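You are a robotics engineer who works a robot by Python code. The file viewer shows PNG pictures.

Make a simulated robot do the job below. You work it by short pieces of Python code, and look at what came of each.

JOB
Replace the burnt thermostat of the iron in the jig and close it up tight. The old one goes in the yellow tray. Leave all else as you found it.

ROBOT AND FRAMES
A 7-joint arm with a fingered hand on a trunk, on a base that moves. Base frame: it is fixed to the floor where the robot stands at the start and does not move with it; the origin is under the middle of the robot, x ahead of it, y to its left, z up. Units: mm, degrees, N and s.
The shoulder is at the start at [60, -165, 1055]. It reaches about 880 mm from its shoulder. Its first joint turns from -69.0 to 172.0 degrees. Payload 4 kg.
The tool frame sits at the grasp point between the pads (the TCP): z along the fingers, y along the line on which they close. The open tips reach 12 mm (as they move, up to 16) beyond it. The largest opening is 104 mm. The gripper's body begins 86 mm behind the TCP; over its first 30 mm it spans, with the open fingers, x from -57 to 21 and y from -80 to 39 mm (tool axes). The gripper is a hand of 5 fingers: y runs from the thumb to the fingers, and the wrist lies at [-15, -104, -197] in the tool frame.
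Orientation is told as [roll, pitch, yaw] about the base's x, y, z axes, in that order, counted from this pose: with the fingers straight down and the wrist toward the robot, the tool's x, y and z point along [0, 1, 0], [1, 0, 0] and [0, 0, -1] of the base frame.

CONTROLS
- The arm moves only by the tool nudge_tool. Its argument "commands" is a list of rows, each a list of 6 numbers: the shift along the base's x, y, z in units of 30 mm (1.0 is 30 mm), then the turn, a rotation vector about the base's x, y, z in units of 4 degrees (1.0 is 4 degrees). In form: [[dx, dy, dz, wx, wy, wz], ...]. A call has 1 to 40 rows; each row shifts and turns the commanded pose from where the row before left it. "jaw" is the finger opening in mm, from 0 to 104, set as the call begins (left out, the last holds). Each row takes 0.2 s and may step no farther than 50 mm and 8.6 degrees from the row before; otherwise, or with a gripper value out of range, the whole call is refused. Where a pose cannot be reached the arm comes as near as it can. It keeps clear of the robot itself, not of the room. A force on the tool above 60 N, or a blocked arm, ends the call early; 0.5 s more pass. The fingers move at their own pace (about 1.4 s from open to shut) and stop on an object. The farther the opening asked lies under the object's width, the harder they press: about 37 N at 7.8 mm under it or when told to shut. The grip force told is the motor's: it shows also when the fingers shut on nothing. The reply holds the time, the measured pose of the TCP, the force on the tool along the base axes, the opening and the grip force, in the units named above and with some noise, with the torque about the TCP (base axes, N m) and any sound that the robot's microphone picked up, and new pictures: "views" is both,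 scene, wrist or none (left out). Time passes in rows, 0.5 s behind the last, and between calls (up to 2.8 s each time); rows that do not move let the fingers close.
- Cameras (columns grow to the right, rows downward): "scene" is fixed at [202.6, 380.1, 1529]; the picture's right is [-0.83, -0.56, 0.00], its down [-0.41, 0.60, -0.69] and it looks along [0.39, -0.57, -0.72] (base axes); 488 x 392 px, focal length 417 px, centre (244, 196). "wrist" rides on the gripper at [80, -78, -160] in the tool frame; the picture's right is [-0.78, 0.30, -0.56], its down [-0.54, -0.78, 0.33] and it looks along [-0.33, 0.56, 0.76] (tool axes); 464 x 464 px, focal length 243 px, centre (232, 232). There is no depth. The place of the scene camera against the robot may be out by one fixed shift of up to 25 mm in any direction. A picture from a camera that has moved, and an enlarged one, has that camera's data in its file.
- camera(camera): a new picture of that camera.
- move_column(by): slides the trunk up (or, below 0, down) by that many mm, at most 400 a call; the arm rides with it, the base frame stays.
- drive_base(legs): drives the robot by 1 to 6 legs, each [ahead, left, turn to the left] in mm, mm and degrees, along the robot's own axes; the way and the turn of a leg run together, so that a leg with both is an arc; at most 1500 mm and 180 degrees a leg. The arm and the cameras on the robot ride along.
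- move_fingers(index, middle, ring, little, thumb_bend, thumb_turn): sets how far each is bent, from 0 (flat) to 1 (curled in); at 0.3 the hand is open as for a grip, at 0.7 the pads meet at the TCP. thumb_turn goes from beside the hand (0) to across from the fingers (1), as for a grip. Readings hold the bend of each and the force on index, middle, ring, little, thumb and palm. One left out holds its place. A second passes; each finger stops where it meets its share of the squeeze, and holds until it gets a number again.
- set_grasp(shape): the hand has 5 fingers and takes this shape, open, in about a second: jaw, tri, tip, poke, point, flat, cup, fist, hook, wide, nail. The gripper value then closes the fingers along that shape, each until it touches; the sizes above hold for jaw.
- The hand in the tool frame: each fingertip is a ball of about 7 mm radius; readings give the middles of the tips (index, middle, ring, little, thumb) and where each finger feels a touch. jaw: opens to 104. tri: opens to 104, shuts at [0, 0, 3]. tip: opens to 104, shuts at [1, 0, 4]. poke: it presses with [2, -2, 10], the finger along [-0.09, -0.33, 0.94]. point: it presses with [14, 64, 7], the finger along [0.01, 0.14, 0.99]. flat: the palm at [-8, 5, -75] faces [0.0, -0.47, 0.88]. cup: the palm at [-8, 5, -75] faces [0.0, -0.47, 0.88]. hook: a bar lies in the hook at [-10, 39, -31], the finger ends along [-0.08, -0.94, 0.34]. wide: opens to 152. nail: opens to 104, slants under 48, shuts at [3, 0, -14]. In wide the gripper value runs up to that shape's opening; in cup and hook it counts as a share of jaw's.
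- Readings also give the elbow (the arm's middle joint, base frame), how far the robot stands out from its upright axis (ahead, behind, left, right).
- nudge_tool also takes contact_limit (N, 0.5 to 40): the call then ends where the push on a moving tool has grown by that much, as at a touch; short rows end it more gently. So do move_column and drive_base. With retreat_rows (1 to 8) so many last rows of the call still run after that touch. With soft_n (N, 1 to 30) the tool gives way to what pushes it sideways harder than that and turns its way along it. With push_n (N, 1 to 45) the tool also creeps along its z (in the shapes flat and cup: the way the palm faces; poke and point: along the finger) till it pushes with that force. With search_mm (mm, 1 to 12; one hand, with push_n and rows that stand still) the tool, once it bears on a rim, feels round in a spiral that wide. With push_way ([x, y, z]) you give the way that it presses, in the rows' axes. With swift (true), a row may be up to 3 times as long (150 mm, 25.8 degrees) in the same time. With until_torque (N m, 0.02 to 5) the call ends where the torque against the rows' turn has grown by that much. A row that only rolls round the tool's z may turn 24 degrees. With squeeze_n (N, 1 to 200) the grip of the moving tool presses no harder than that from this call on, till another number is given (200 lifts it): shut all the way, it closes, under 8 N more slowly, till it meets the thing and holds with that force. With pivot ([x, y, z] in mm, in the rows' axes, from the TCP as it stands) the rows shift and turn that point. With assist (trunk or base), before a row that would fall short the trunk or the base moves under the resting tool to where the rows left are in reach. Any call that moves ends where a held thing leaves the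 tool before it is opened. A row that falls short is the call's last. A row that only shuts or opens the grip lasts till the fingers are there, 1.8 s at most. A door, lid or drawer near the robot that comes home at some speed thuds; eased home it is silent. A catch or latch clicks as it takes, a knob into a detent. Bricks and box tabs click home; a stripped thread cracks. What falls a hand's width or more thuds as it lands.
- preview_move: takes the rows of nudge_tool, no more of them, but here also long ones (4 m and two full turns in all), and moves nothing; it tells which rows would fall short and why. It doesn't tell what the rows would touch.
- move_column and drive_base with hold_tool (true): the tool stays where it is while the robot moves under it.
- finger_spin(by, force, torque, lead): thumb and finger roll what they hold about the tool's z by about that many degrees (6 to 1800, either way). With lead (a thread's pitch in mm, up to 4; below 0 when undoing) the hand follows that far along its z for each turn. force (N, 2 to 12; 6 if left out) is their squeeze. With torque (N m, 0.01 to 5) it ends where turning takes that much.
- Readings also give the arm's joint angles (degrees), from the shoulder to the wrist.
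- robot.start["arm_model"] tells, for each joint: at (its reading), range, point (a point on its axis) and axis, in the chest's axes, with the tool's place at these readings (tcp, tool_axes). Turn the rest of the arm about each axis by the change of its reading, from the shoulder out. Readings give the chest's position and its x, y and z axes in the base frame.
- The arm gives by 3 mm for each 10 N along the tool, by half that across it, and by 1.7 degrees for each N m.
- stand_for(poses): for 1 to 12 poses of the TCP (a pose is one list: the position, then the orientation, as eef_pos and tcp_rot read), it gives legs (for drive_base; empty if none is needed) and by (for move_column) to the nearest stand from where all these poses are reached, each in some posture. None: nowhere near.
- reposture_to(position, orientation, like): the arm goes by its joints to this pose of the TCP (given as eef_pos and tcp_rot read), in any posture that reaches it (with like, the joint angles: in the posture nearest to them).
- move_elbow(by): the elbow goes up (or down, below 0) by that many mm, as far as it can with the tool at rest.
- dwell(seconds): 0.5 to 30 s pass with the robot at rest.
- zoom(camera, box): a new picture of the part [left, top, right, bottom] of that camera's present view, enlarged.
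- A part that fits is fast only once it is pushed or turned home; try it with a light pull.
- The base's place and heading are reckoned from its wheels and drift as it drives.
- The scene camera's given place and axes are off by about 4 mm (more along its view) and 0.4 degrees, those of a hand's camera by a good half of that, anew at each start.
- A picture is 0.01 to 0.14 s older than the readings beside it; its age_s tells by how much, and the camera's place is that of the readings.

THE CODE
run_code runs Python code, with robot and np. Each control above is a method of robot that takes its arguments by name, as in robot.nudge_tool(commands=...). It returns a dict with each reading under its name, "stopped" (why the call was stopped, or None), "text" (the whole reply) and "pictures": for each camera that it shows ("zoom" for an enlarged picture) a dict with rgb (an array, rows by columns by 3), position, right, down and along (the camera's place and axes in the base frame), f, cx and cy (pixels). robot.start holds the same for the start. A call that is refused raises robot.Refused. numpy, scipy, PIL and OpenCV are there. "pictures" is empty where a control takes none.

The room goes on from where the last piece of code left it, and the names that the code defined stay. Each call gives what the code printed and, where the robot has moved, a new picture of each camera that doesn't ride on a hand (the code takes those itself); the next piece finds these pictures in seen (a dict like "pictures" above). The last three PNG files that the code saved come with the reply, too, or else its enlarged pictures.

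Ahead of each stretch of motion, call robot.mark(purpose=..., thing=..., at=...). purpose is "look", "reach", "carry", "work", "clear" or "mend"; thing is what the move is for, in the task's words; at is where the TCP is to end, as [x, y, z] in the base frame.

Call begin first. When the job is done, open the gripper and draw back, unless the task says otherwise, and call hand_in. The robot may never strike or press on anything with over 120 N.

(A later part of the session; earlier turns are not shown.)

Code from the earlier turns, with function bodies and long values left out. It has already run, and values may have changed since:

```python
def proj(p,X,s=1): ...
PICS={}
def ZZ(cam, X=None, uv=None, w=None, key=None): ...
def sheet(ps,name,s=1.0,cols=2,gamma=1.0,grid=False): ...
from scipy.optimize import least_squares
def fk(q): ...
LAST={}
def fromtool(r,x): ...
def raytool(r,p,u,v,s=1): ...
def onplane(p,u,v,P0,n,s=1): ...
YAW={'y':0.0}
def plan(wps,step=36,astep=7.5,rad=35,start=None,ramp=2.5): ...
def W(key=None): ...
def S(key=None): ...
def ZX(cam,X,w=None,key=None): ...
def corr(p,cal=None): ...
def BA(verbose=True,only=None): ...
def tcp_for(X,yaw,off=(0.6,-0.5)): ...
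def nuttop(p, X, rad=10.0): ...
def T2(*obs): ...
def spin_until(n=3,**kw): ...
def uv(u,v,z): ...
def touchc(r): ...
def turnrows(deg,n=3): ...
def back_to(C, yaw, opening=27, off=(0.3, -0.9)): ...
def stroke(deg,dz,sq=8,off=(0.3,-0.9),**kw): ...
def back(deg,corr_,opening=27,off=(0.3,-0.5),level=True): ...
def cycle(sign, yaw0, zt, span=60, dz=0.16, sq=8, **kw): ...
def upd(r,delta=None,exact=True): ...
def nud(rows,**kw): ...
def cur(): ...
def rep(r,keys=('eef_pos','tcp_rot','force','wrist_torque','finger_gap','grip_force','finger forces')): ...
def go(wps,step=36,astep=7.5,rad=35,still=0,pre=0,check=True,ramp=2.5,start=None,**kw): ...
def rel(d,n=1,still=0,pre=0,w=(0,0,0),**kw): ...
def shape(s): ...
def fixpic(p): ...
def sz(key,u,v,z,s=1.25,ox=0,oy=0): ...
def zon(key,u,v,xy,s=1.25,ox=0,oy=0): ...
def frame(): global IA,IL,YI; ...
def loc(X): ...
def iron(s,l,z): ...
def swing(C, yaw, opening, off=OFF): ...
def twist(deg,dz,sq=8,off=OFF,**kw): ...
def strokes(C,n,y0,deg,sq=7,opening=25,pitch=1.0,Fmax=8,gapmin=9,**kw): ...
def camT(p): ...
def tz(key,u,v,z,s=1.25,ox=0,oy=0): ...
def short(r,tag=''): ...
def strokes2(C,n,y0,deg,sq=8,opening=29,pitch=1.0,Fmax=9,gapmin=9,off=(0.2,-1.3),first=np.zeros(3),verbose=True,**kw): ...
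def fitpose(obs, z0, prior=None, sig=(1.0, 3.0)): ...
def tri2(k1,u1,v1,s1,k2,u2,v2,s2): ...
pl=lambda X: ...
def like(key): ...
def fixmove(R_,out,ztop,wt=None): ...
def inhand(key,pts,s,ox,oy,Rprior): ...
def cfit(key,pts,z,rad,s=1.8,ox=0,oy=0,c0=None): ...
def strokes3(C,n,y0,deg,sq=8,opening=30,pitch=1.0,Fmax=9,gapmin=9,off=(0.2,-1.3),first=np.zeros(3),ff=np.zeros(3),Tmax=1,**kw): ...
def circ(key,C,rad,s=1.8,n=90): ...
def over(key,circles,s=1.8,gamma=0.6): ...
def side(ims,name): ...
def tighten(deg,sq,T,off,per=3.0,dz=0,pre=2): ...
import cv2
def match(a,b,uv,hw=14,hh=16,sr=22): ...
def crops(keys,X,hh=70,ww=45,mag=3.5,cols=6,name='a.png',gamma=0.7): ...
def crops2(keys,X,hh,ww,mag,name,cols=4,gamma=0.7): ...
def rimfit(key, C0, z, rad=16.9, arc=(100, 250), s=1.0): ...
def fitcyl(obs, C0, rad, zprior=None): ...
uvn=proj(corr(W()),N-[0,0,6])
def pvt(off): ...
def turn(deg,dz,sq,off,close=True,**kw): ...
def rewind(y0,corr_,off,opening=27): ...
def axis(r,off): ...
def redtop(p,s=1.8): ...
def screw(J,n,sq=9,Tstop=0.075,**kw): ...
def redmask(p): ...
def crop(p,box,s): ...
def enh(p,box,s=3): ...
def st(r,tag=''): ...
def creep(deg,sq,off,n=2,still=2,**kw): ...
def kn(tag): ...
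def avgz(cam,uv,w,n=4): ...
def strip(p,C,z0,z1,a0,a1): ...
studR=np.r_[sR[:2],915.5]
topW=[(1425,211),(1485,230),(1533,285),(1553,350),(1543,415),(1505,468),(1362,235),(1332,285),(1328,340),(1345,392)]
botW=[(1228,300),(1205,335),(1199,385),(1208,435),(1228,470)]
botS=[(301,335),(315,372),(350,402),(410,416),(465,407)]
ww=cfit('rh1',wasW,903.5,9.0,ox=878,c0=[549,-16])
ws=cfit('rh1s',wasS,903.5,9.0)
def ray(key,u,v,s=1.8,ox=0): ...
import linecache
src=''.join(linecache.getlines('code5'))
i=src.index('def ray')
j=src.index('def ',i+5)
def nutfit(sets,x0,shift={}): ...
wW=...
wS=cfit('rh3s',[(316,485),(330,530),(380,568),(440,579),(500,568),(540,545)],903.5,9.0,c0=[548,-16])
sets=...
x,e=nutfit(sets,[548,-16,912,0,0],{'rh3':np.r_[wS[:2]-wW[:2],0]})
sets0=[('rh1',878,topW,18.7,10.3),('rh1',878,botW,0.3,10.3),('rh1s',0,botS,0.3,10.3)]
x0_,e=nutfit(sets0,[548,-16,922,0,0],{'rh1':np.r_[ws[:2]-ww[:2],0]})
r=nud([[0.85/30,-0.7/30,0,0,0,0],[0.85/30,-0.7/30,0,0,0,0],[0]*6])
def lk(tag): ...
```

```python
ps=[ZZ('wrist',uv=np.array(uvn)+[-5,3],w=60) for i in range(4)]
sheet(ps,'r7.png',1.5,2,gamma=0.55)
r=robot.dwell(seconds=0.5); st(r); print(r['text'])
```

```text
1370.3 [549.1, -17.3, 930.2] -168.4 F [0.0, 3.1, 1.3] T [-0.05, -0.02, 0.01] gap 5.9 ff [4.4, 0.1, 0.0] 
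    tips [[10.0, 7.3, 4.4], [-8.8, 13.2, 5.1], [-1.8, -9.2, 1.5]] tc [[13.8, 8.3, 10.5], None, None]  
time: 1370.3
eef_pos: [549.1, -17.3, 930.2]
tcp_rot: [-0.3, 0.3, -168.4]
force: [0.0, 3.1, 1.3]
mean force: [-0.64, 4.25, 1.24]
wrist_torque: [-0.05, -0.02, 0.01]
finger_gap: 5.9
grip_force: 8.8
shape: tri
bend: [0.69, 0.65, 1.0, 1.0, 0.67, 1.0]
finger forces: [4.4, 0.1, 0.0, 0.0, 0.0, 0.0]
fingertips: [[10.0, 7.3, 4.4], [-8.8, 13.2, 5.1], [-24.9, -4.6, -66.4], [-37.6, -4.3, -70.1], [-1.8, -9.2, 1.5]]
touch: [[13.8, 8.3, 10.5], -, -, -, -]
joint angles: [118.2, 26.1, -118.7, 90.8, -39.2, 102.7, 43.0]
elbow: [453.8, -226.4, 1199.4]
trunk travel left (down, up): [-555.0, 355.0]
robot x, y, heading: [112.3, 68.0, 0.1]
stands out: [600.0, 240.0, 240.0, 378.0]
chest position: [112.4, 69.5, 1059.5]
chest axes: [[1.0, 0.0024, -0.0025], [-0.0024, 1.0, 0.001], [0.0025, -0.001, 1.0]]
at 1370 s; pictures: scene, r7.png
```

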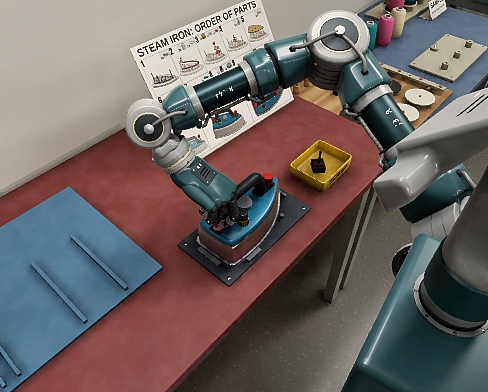

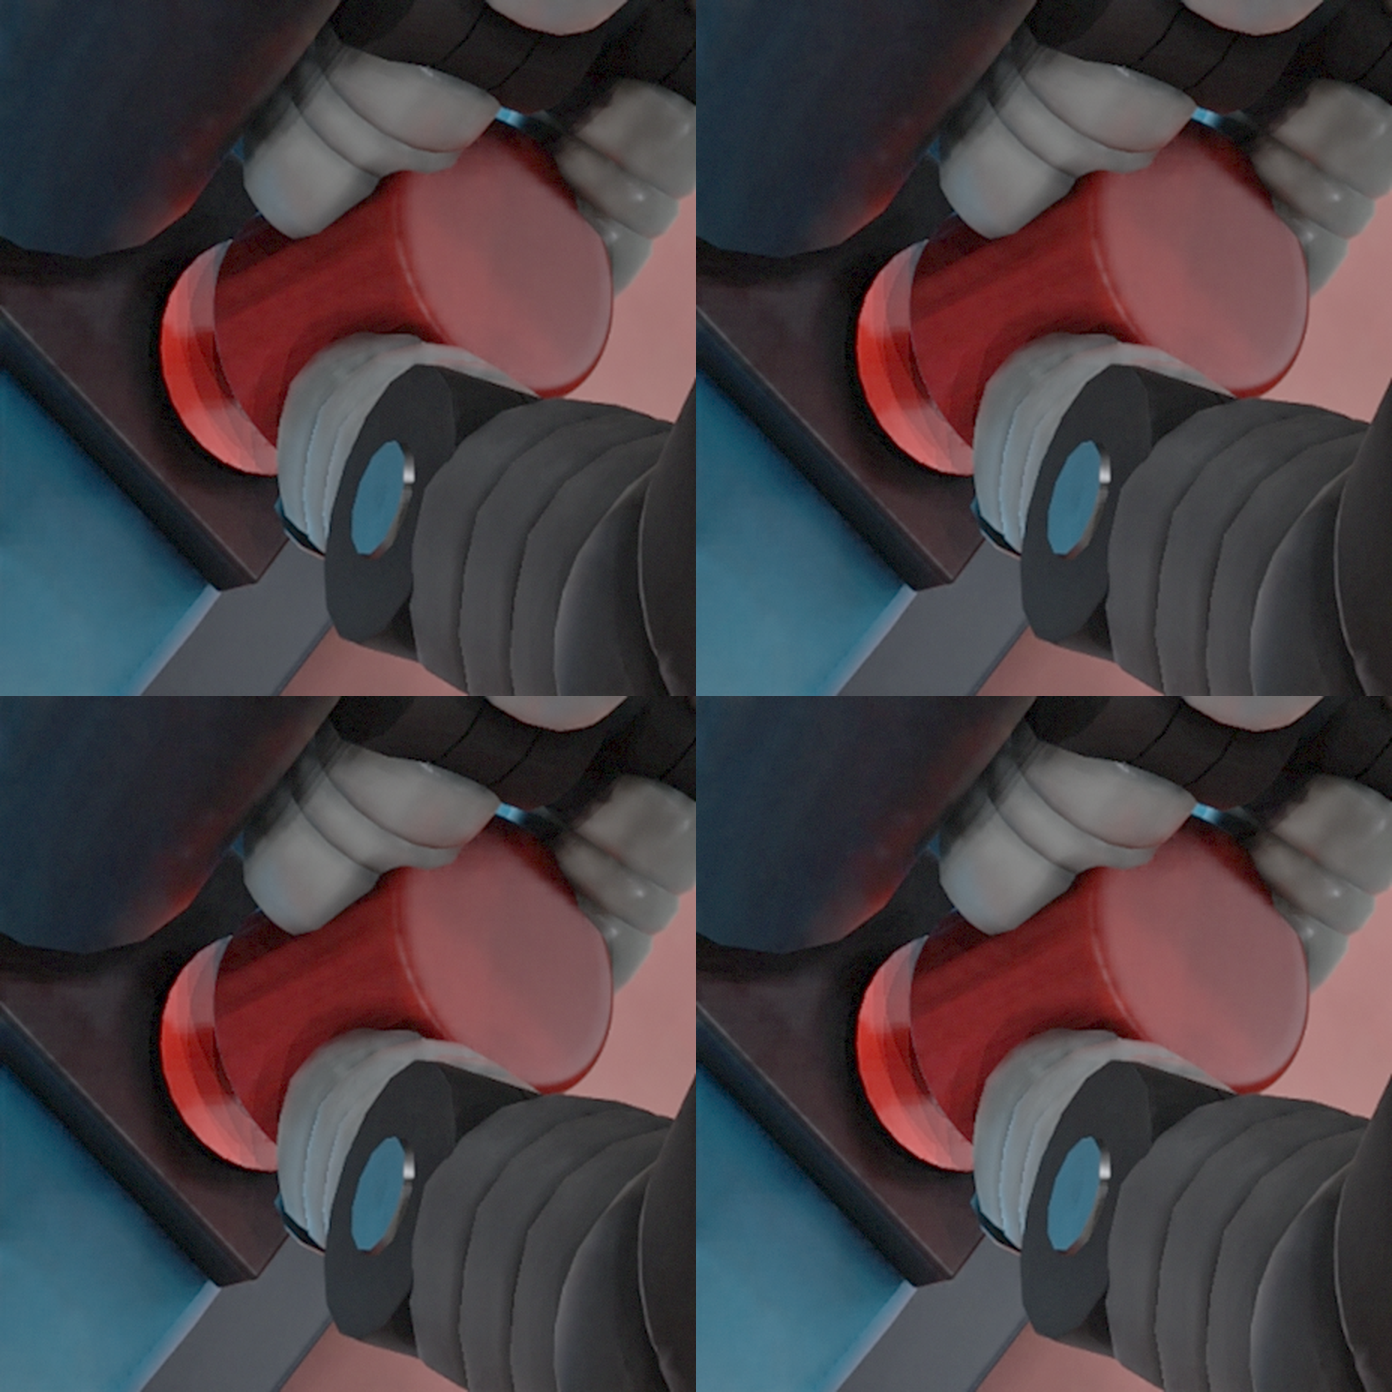

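```python
r=nud([[0,0,-0.7/30,0,0,0],[0,0,-0.7/30,0,0,0],[0]*6,[0]*6],jaw=17); st(r)
lk('rh5')
```

```text
1372.6 [549.0, -18.7, 927.5] -168.3 F [-0.2, -0.6, 0.0] T [-0.01, 0.03, -0.01] gap 18.8 ff [0.0, 0.0, 0.1] 
    tips [[9.3, 15.0, 3.5], [-8.6, 16.2, 4.6], [-1.1, -16.4, 2.8]] tc None  
[ 642.1  -83.5 1089.1]
at 1373 s; pictures: scene, rh5.png
```

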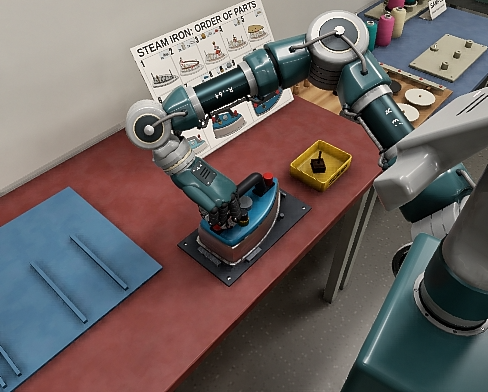

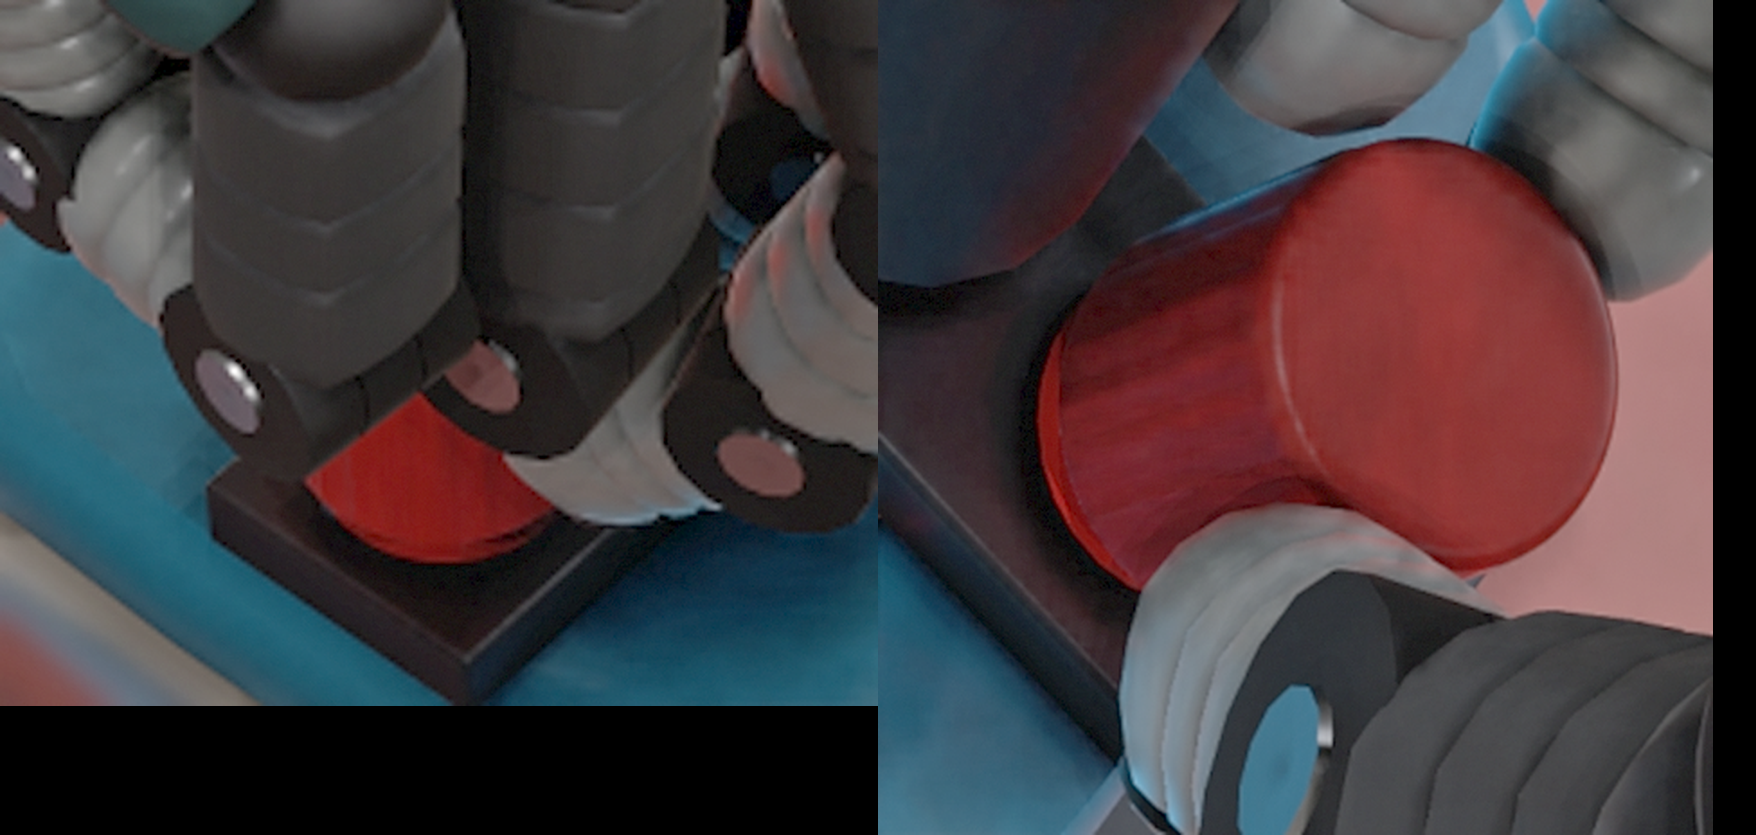

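```python
sets=[('rh5',878,[(1420,138),(1510,160),(1585,245),(1617,360),(1600,470),(1545,548),(1330,165),(1280,225),(1262,310),(1280,410),(1320,480)],18.7,10.3),('rh5',878,[(1090,290),(1063,340),(1058,410),(1075,490),(1110,555),(1140,588)],0.3,10.3),('rh5s',0,[(305,485),(335,520),(385,545),(440,550),(500,535)],0.3,10.3)]
wW=cfit('rh5',[(1055,340),(1040,400),(1043,460),(1065,520),(1100,567),(1135,590)],903.5,9.0,ox=878,c0=[548,-16]); wS=cfit('rh5s',[(345,535),(390,557),(440,564),(500,552),(550,520)],903.5,9.0,c0=[548,-16]); print(wW,wS)
x,e=nutfit(sets,[548,-16,908,0,0],{'rh5':np.r_[wS[:2]-wW[:2],0]}); print(np.round(x,2),e,'tilt deg',np.degrees(np.arctan(x[3:])))
for z in (926,927,928): print(z,cfit('rh5',sets[0][2],z,None,ox=878))
```

```text
[549.1 -18.3   0. ] [548.9 -16.9   0. ]
[548.9 -16.6 907.2  -0.    0. ] 0.3384418616911051 tilt deg [-2.5  0.9]
926 [548.1 -17.6  10.4]
927 [548.7 -18.   10.4]
928 [549.3 -18.4  10.3]
at 1373 s; pictures: none, as the robot has not moved
```

```python
OR=(0,-1.5)
JR=dict(C=np.array([549.0,-16.4,923.4]),y0=-171,span=64,off=OR,tot=0.,nx=np.zeros(3),look=np.r_[studR[:2],915])
T=tcp_for(JR['C'],-171,OR); print(T,cur())
robot.mark(purpose='work',thing='rear cap nut',at=[float(x) for x in np.r_[T[:2],919]])
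e=JR['C']-axis(LAST['r'],OR); print(e)
r=nud([np.r_[e/30/2,0,0,(-171-YAW['y'])/4/2]]*2,jaw=24,pivot=pvt(OR)); YAW['y']=-171; st(r); print(JR['C']-axis(r,OR))
b0=ZZ('wrist',uv=np.array(uvn)+[-5,3],w=60,key='q0')
r,d=turn(-64,-0.8,8,OR); JR['tot']+=d; st(r); print(d,JR['C']-axis(r,OR))
b1=ZZ('wrist',uv=np.array(uvn)+[-5,3],w=60,key='q1'); a=ZX('scene',JR['look'],w=30,key='q1s')
sheet([b0,b1,a],'q1.png',1.5,2,gamma=0.55)
```

```text
[547.5 -16.6 923.4] [ 549.1  -18.   927.7    0.     0.3 -168.3]
[-1.5  2.  -4.1]
 1373.5 [546.6, -15.3, 922.9] -171.0 F [0.0, 0.0, 0.1] T [-0.03, 0.0, 0.01] gap 24.9 ff [0.0, 0.0, 0.0] 
    tips [[9.1, 18.5, 4.7], [-9.1, 19.6, 3.7], [0.0, -19.5, 2.9]] tc None  
[ 0.9 -1.3  0.5]
 1376.2 [547.4, -15.4, 923.3] 124.7 F [1.4, 0.7, -0.1] T [0.0, -0.02, 0.04] gap 12.7 ff [3.3, 3.4, 6.8] 
    tips [[8.5, 11.7, 4.8], [-8.5, 11.1, 3.9], [-1.0, -17.7, 3.3]] tc [[6.6, 7.2, 4.4], [-6.7, 5.9, 4.6], [0.9, -10.3, 1.8]]  
-64.30000000000001 [0.7 0.2 0.1]
at 1376 s; pictures: scene, q1.png
```

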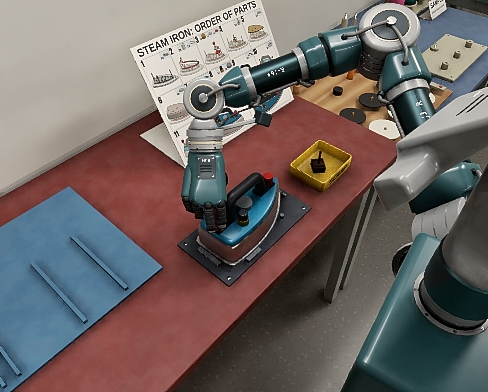

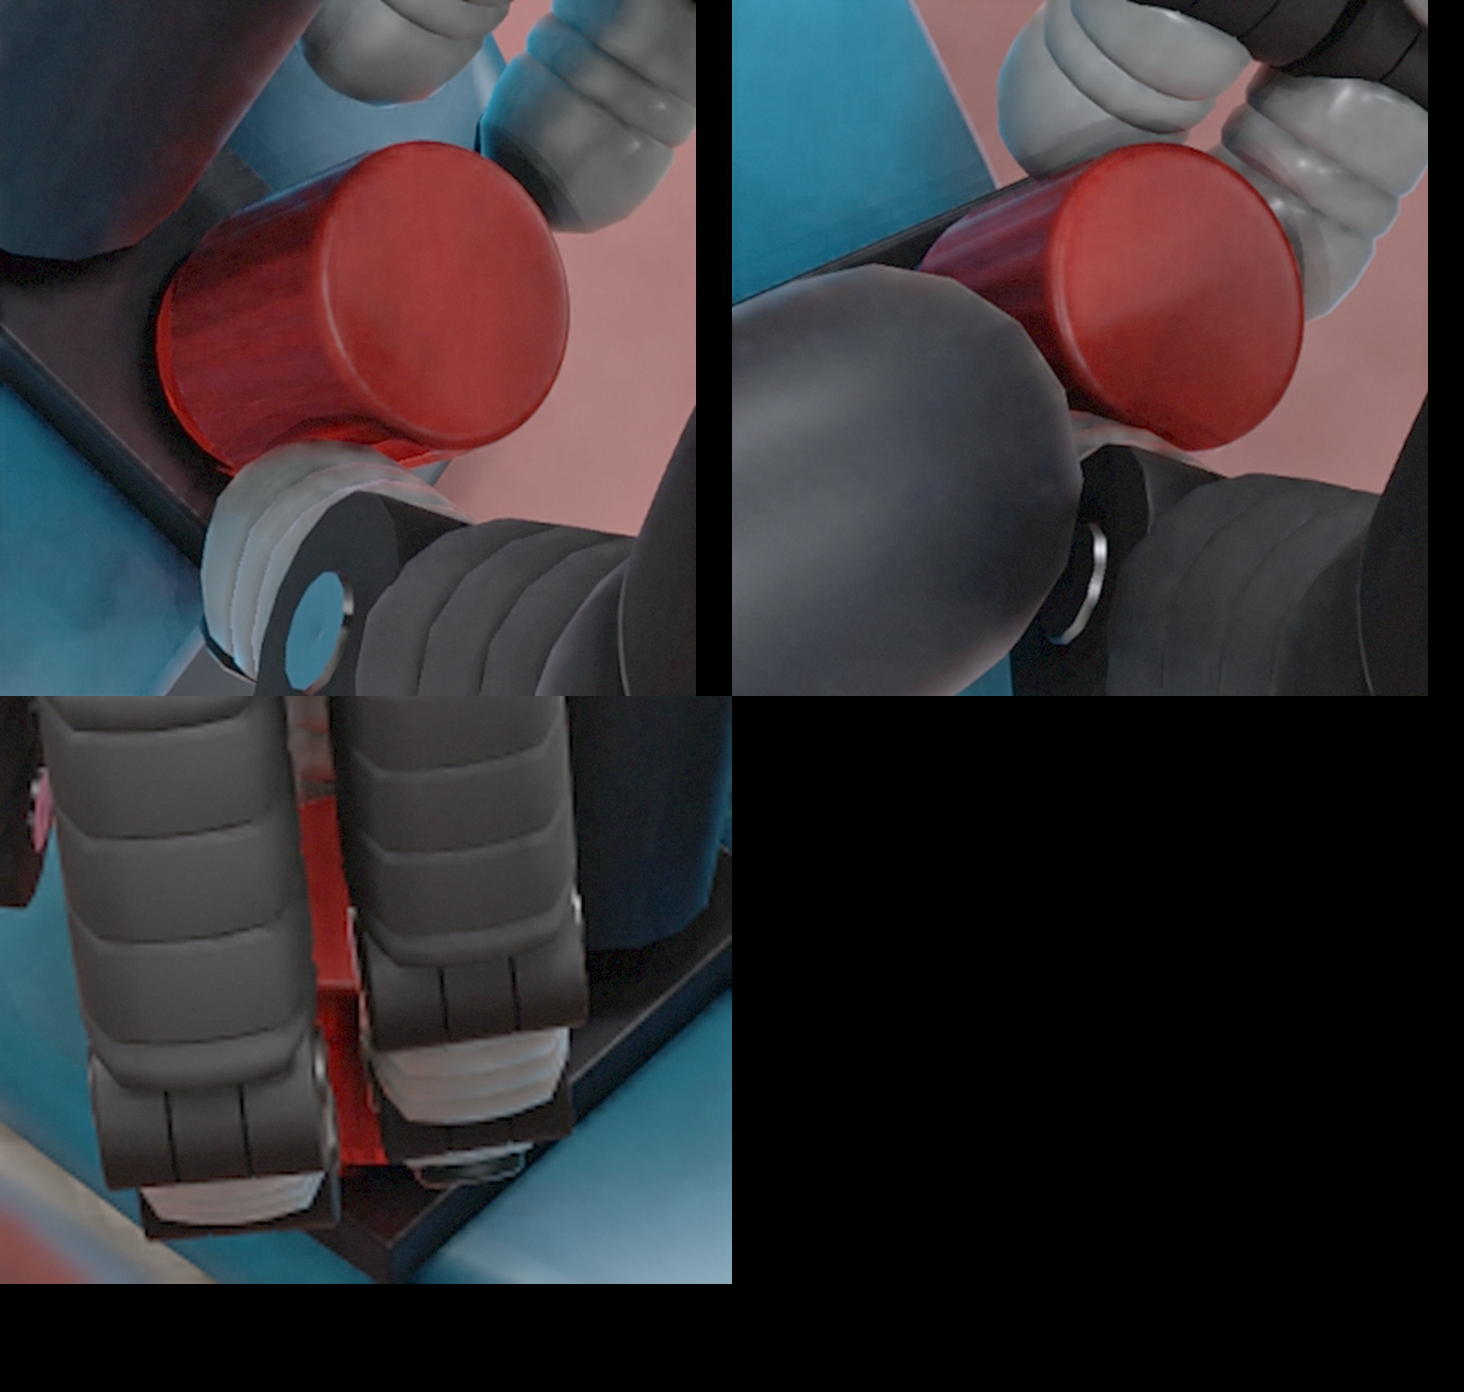

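```python
def edge(p):
    a=cv2.GaussianBlur(p['rgb'].astype('float32'),(0,0),1.0); m=(a[...,0]>2.2*a[...,1])&(a[...,0]>2.2*a[...,2])&(a[...,0]>35)
    rows=[]
    for u in range(170,290):
        col=a[170:270,u,0]; ok=m[170:270,u]
        g=col[:-4]-col[4:]; g=g*(ok[:-4]&ok[4:]); i=g.argmax()
        if g[i]>18: rows.append(172+i)
    return (np.median(rows),len(rows)) if rows else None
print(edge(PICS['q1s']))
SH=[PICS['q1s']]; WH=[PICS['q0']]
def screw2(J,n,sq=9,Tstop=0.085,push=0.,**kw):
    for i in range(n):
        rb=rewind(J['y0'],J['nx'],J['off'],opening=25); e=J['C']-axis(rb,J['off']); Fb=np.array(rb['force'])
        WH.append(ZZ('wrist',uv=np.array(uvn)+[-5,3],w=60))
        if np.linalg.norm(Fb)>3.5: short(rb,'touch on rewind'); return 'touch'
        r,d=turn(-J['span'],-J['span']/360-push,sq,J['off'],**kw); J['tot']+=d; J['C'][2]+=d/360
        F=np.array(r['force']); e2=J['C']-axis(r,J['off']); em=(e+e2)/2
        J['nx']=np.clip(np.r_[0.2*em[:2]+0.1*F[:2],0.35*em[2]+push],-1,1); J['C'][:2]+=np.clip(0.03*F[:2],-0.15,0.15)
        SH.append(ZX('scene',J['look'],w=30))
        print(r['time'],'edge',edge(SH[-1]),round(J['tot']),'e',e,e2,'F',r['force'],'Tz',r['wrist_torque'][2],'gap',r['finger_gap'],[r['finger forces'][k] for k in(0,1,4)],r['stopped'] or '',r.get('heard') or '')
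        if r['stopped'] or np.linalg.norm(F)>6 or r['finger_gap']<8.3 or r.get('heard') or r['wrist_torque'][2]>Tstop: return 'stop'
JR['nx']=np.array([0.4,-0.2,0.])
print(screw2(JR,4,sq=9,push=0.3))
sheet([WH[0],WH[-1],SH[0],SH[-1]],'q2.png',1.5,2,gamma=0.55)
```

```text
(np.float64(193.0), 29)
1382.1 edge (np.float64(194.0), 36) -128 e [-2.3 -0.6  0.1] [ 1.1 -0.4 -0.4] F [1.2, -3.7, 1.1] Tz 0.05 gap 7.5 [4.1, 3.3, 7.6]  
stop
at 1382 s; pictures: scene, q2.png
```

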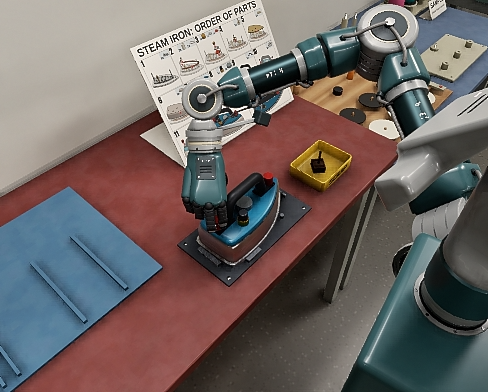

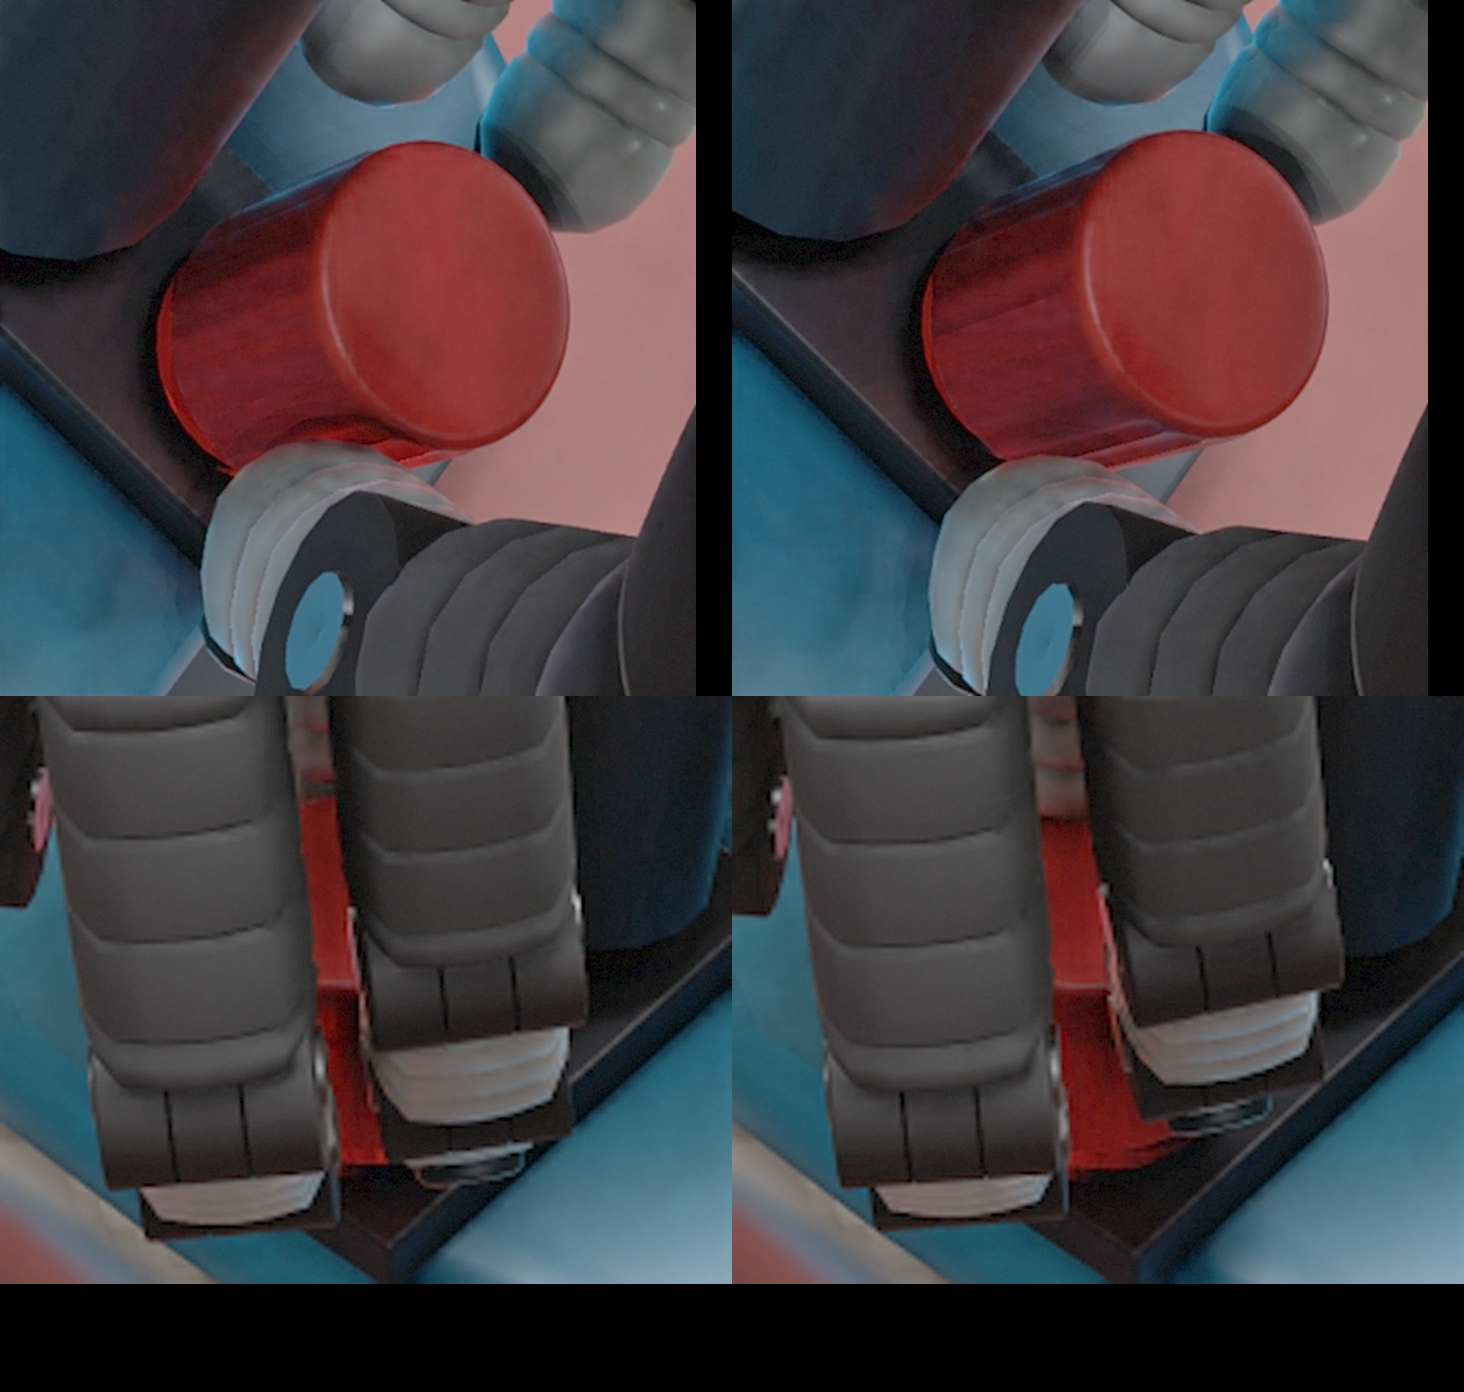

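```python
st(LAST['r'])
def nutT(p,zt):
    # nut axis in tool frame from top row / right column of its outline in a wrist zoom
    a=p['rgb'].astype(float); m=((a[...,0]>2.6*a[...,1])&(a[...,0]>2.6*a[...,2])&(a[...,0]>45)).astype('uint8')
    m=cv2.morphologyEx(m,cv2.MORPH_OPEN,np.ones((5,5))); n,lab,s_,_=cv2.connectedComponentsWithStats(m); i=1+s_[1:,4].argmax()
    top=s_[i,1]; right=s_[i,0]+s_[i,2]
    P=np.array([80,-78,-160.]); ri=np.array([-.78,.30,-.56]); dn=np.array([-.54,-.78,.33]); al=np.array([-.33,.56,.76])
    A=np.linspace(0,2*np.pi,360)
    def f(c):
        X=np.c_[c[0]+10.3*np.cos(A),c[1]+10.3*np.sin(A),zt+0*A]-P; z=X@al
        return [(p['cx']+p['f']*(X@ri)/z).max()-right,(p['cy']+p['f']*(X@dn)/z).min()-top]
    return least_squares(f,[0,0]).x
print('front ref',nutT(PICS['m9w'],-5.4),nutT(PICS['t0w'],-6.4),'rear',nutT(WH[0],-3.6),nutT(WH[-1],-3.4),nutT(PICS['q1'],-3.4))
b=ZZ('wrist',uv=np.array(uvn)+[-5,3],w=60); print(nutT(b,-3.4)); sheet([PICS['q1'],b],'q3.png',1.5,2,gamma=0.55)
```

```text
1382.1 [547.0, -14.8, 923.6] 125.6 F [1.2, -3.7, 1.1] T [0.02, 0.02, 0.05] gap 7.5 ff [4.1, 3.3, 7.6] 
    tips [[8.9, 8.4, 3.8], [-8.7, 9.2, 3.8], [-0.2, -12.0, 2.6]] tc [[7.3, 6.5, 3.5], [-5.6, 6.5, 11.1], [0.7, -10.1, 2.2]]  
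front ref [-2.6  0.4] [-2.4 -1.1] rear [-1.9  1.1] [-3.5  3.1] [-2.2  1.4]
[-3.1  1.5]
at 1382 s; pictures: q3.png
```

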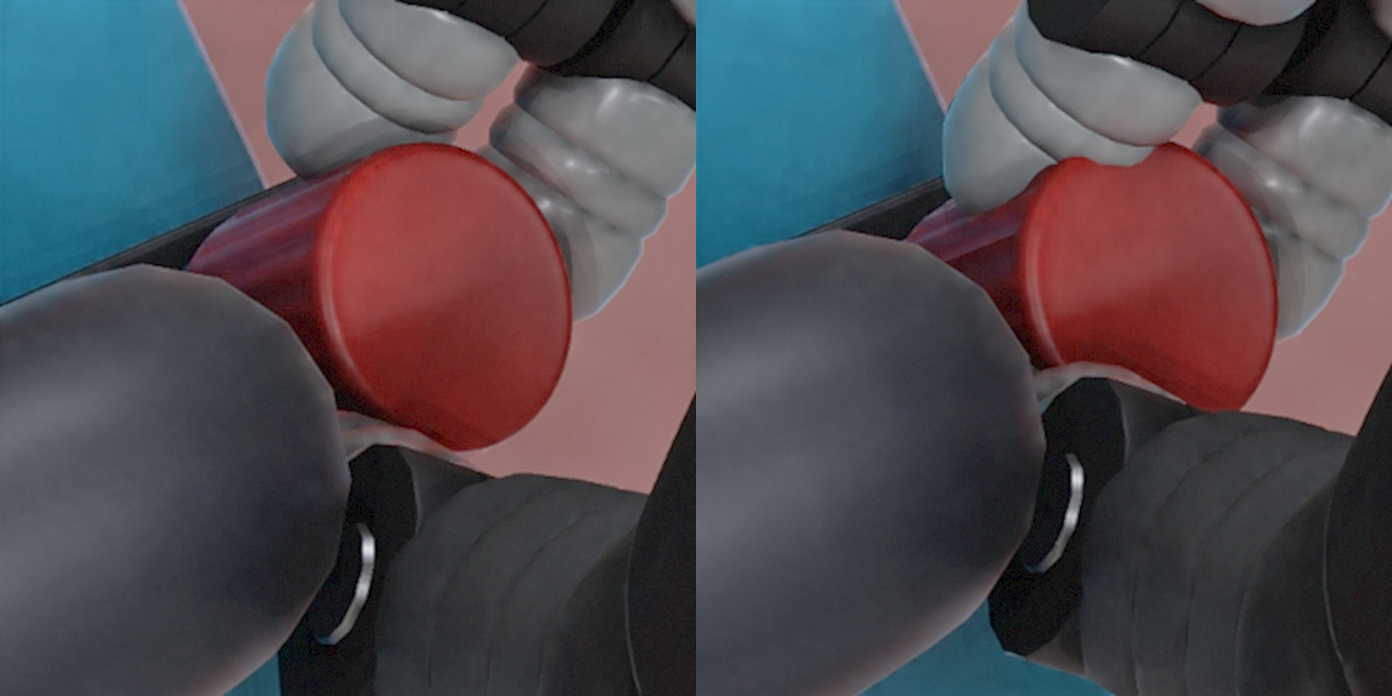

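```python
def turn2(deg,dz,sq,off,b,**kw):
    n=int(np.ceil(abs(deg)/8.45)); y0=YAW['y']
    rows=[[0]*6]+[[b[0]/30/3*(i<3),b[1]/30/3*(i<3),dz/30/n,0,0,deg/4/n] for i in range(n)]
    r=nud(rows,jaw=0,squeeze_n=sq,pivot=pvt(off),**kw)
    YAW['y']=y0+deg/2; cur(); return r,YAW['y']-y0
JR['h']=np.array([-2.0,-0.3]); JR['e2']=np.array([1.1,-0.4,-0.4])
def screw2(J,n,sq=8,Tstop=0.085,**kw):
    for i in range(n):
        a_=np.clip(np.r_[0.4*J['e2'][:2]+0.8*J['h']+0.08*J.get('F',np.zeros(3))[:2],0.4*J['e2'][2]],-2.5,2.5)
        rb=rewind(J['y0'],a_,J['off'],opening=25); e=J['C']-axis(rb,J['off']); Fb=np.array(rb['force'])
        WH.append(ZZ('wrist',uv=np.array(uvn)+[-5,3],w=60)); nt=nutT(WH[-1],-3.5)
        if np.linalg.norm(Fb)>3.5: short(rb,'touch on rewind'); return 'touch'
        b_=np.clip(0.25*e[:2]-0.8*J['h'],-2.5,2.5)
        r,d=turn2(-J['span'],-J['span']/360,sq,J['off'],b_,**kw); J['tot']+=d; J['C'][2]+=d/360
        F=np.array(r['force']); e2=J['C']-axis(r,J['off'])
        hh=((e-J['e2'])[:2]+a_[:2]-((e2-e)[:2]+b_))/2; J['h']=0.75*J['h']+0.25*hh
        J['e2']=e2; J['F']=F; J['C'][:2]+=np.clip(0.03*F[:2],-0.15,0.15)
        SH.append(ZX('scene',J['look'],w=30)); ed=edge(SH[-1])
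        print(r['time'],'edge',float(ed[0]) if ed else None,round(J['tot']),'e',e,e2,'nt',nt,nutT(ZZ('wrist',uv=np.array(uvn)+[-5,3],w=60),-3.5),'F',r['force'],'Tz',r['wrist_torque'][2],'gap',r['finger_gap'],[r['finger forces'][k] for k in(0,1,4)],r['stopped'] or '',r.get('heard') or '')
        if r['stopped'] or np.linalg.norm(F)>6 or r['finger_gap']<5.5 or r.get('heard') or r['wrist_torque'][2]>Tstop: return 'stop'
print(screw2(JR,5,sq=8),JR['h'],JR['C'])
sheet([WH[0],WH[-1],SH[0],SH[-1]],'q2.png',1.5,2,gamma=0.55)
```

```text
1387.7 edge 195.5 -192 e [0.6 1.1 0.6] [ 1.7 -0.1  0.1] nt [-3.6  1.5] [-3.7  1.2] F [-3.5, 0.3, 0.2] Tz 0.01 gap 6.4 [5.6, 4.7, 5.5]  
1393.4 edge 197.0 -257 e [-0.9 -0.5  1.7] [0.4 0.8 1.3] nt [-4.5  3.2] [-3.6  2.3] F [-3.7, -0.7, 1.7] Tz 0.03 gap 7.5 [6.2, 5.0, 6.3]  
1399.1 edge 197.0 -321 e [1.2 0.6 0.2] [-0.1  0.4  0.5] nt [-3.2  1. ] [-3.   2.2] F [-3.8, -1.3, 1.2] Tz 0.01 gap 13.0 [6.4, 2.6, 6.3]  
1406.0 edge 198.0 -385 e [ 0.6 -0.5 -0.1] [-2.  -0.  -0.7] nt [-3.1  0.8] [-2.7  1.2] F [-3.4, -2.8, 1.3] Tz 0.02 gap 7.4 [6.2, 3.2, 6.2]  
1413.1 edge 198.0 -449 e [ 1.1  0.8 -0.1] [ 0.3 -0.9 -0.1] nt [-3.  0.] [-3.2  0.6] F [-2.8, 0.0, -0.2] Tz 0.0 gap 13.0 [2.8, 4.4, 5.3]  
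None [-1.2 -0.1] [548.5 -16.6 922.3]
at 1413 s; pictures: scene, q2.png
```

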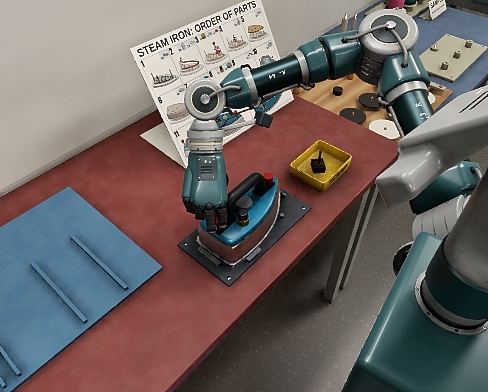

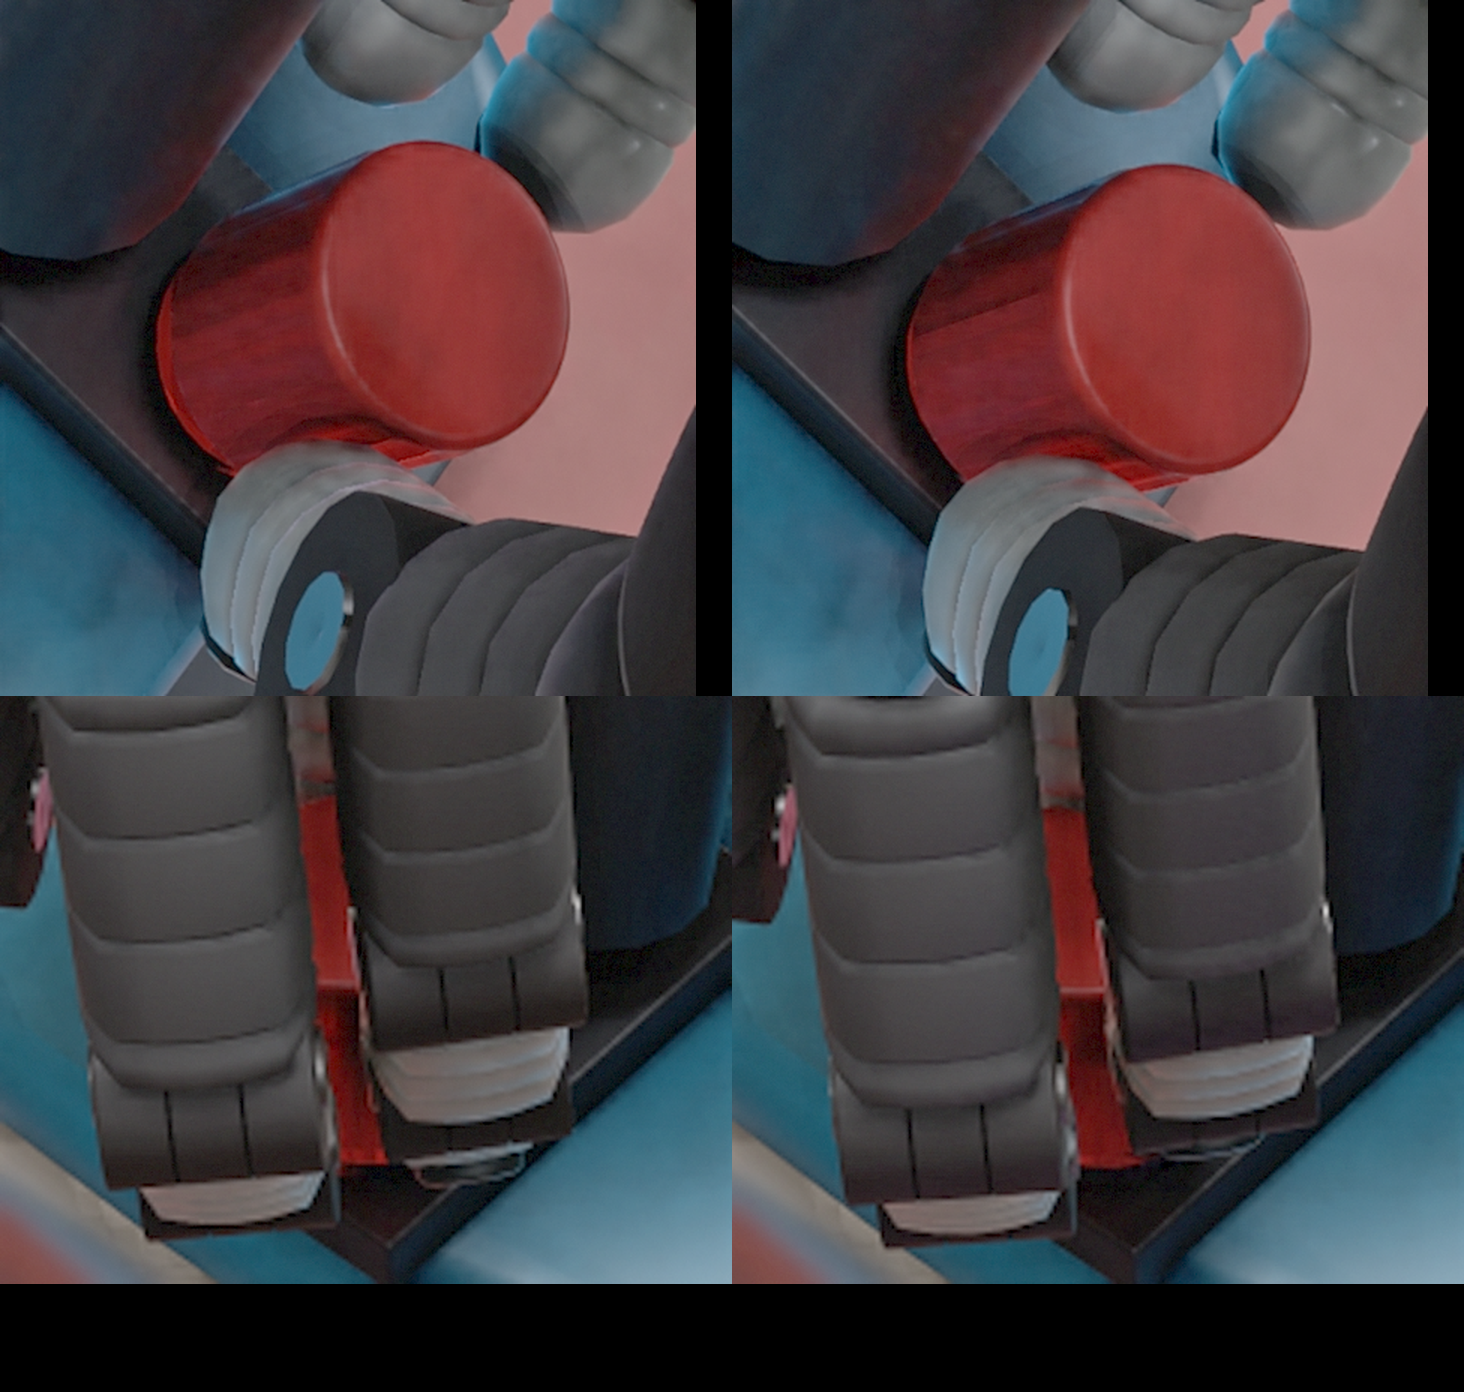

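```python
JR['C'][:2]+=[-0.5,-0.1]; JR['e2'][:2]+=[-0.5,-0.1]
print(screw2(JR,10,sq=8),JR['h'],JR['C'])
sheet([WH[0],WH[-1],SH[0],SH[-1]],'q2.png',1.5,2,gamma=0.55)
```

```text
1419.0 edge 199.0 -513 e [ 0.4 -0.1 -1. ] [-0.6 -0.1 -1.3] nt [-3.1  0.8] [-3.2  1.1] F [-2.1, 0.5, 0.3] Tz -0.04 gap 11.6 [3.8, 3.9, 4.8]  
1425.7 edge 200.0 -577 e [1.3 0.5 0.2] [-1.1 -0.1 -1. ] nt [-4.  1.] [-3.5  0.2] F [-2.3, 2.8, 1.7] Tz -0.02 gap 6.3 [6.6, 6.9, 4.7]  
1432.0 edge 192.0 -641 e [0.6 0.  1.2] [0.5 1.2 0.1] nt [-4.8  2. ] [-6.2  0.7] F [-7.1, -1.9, -0.7] Tz 0.1 gap 8.6 [2.7, 4.4, 5.6]  
stop [-0.3  0. ] [547.7 -16.7 921.8]
at 1432 s; pictures: scene, q2.png
```

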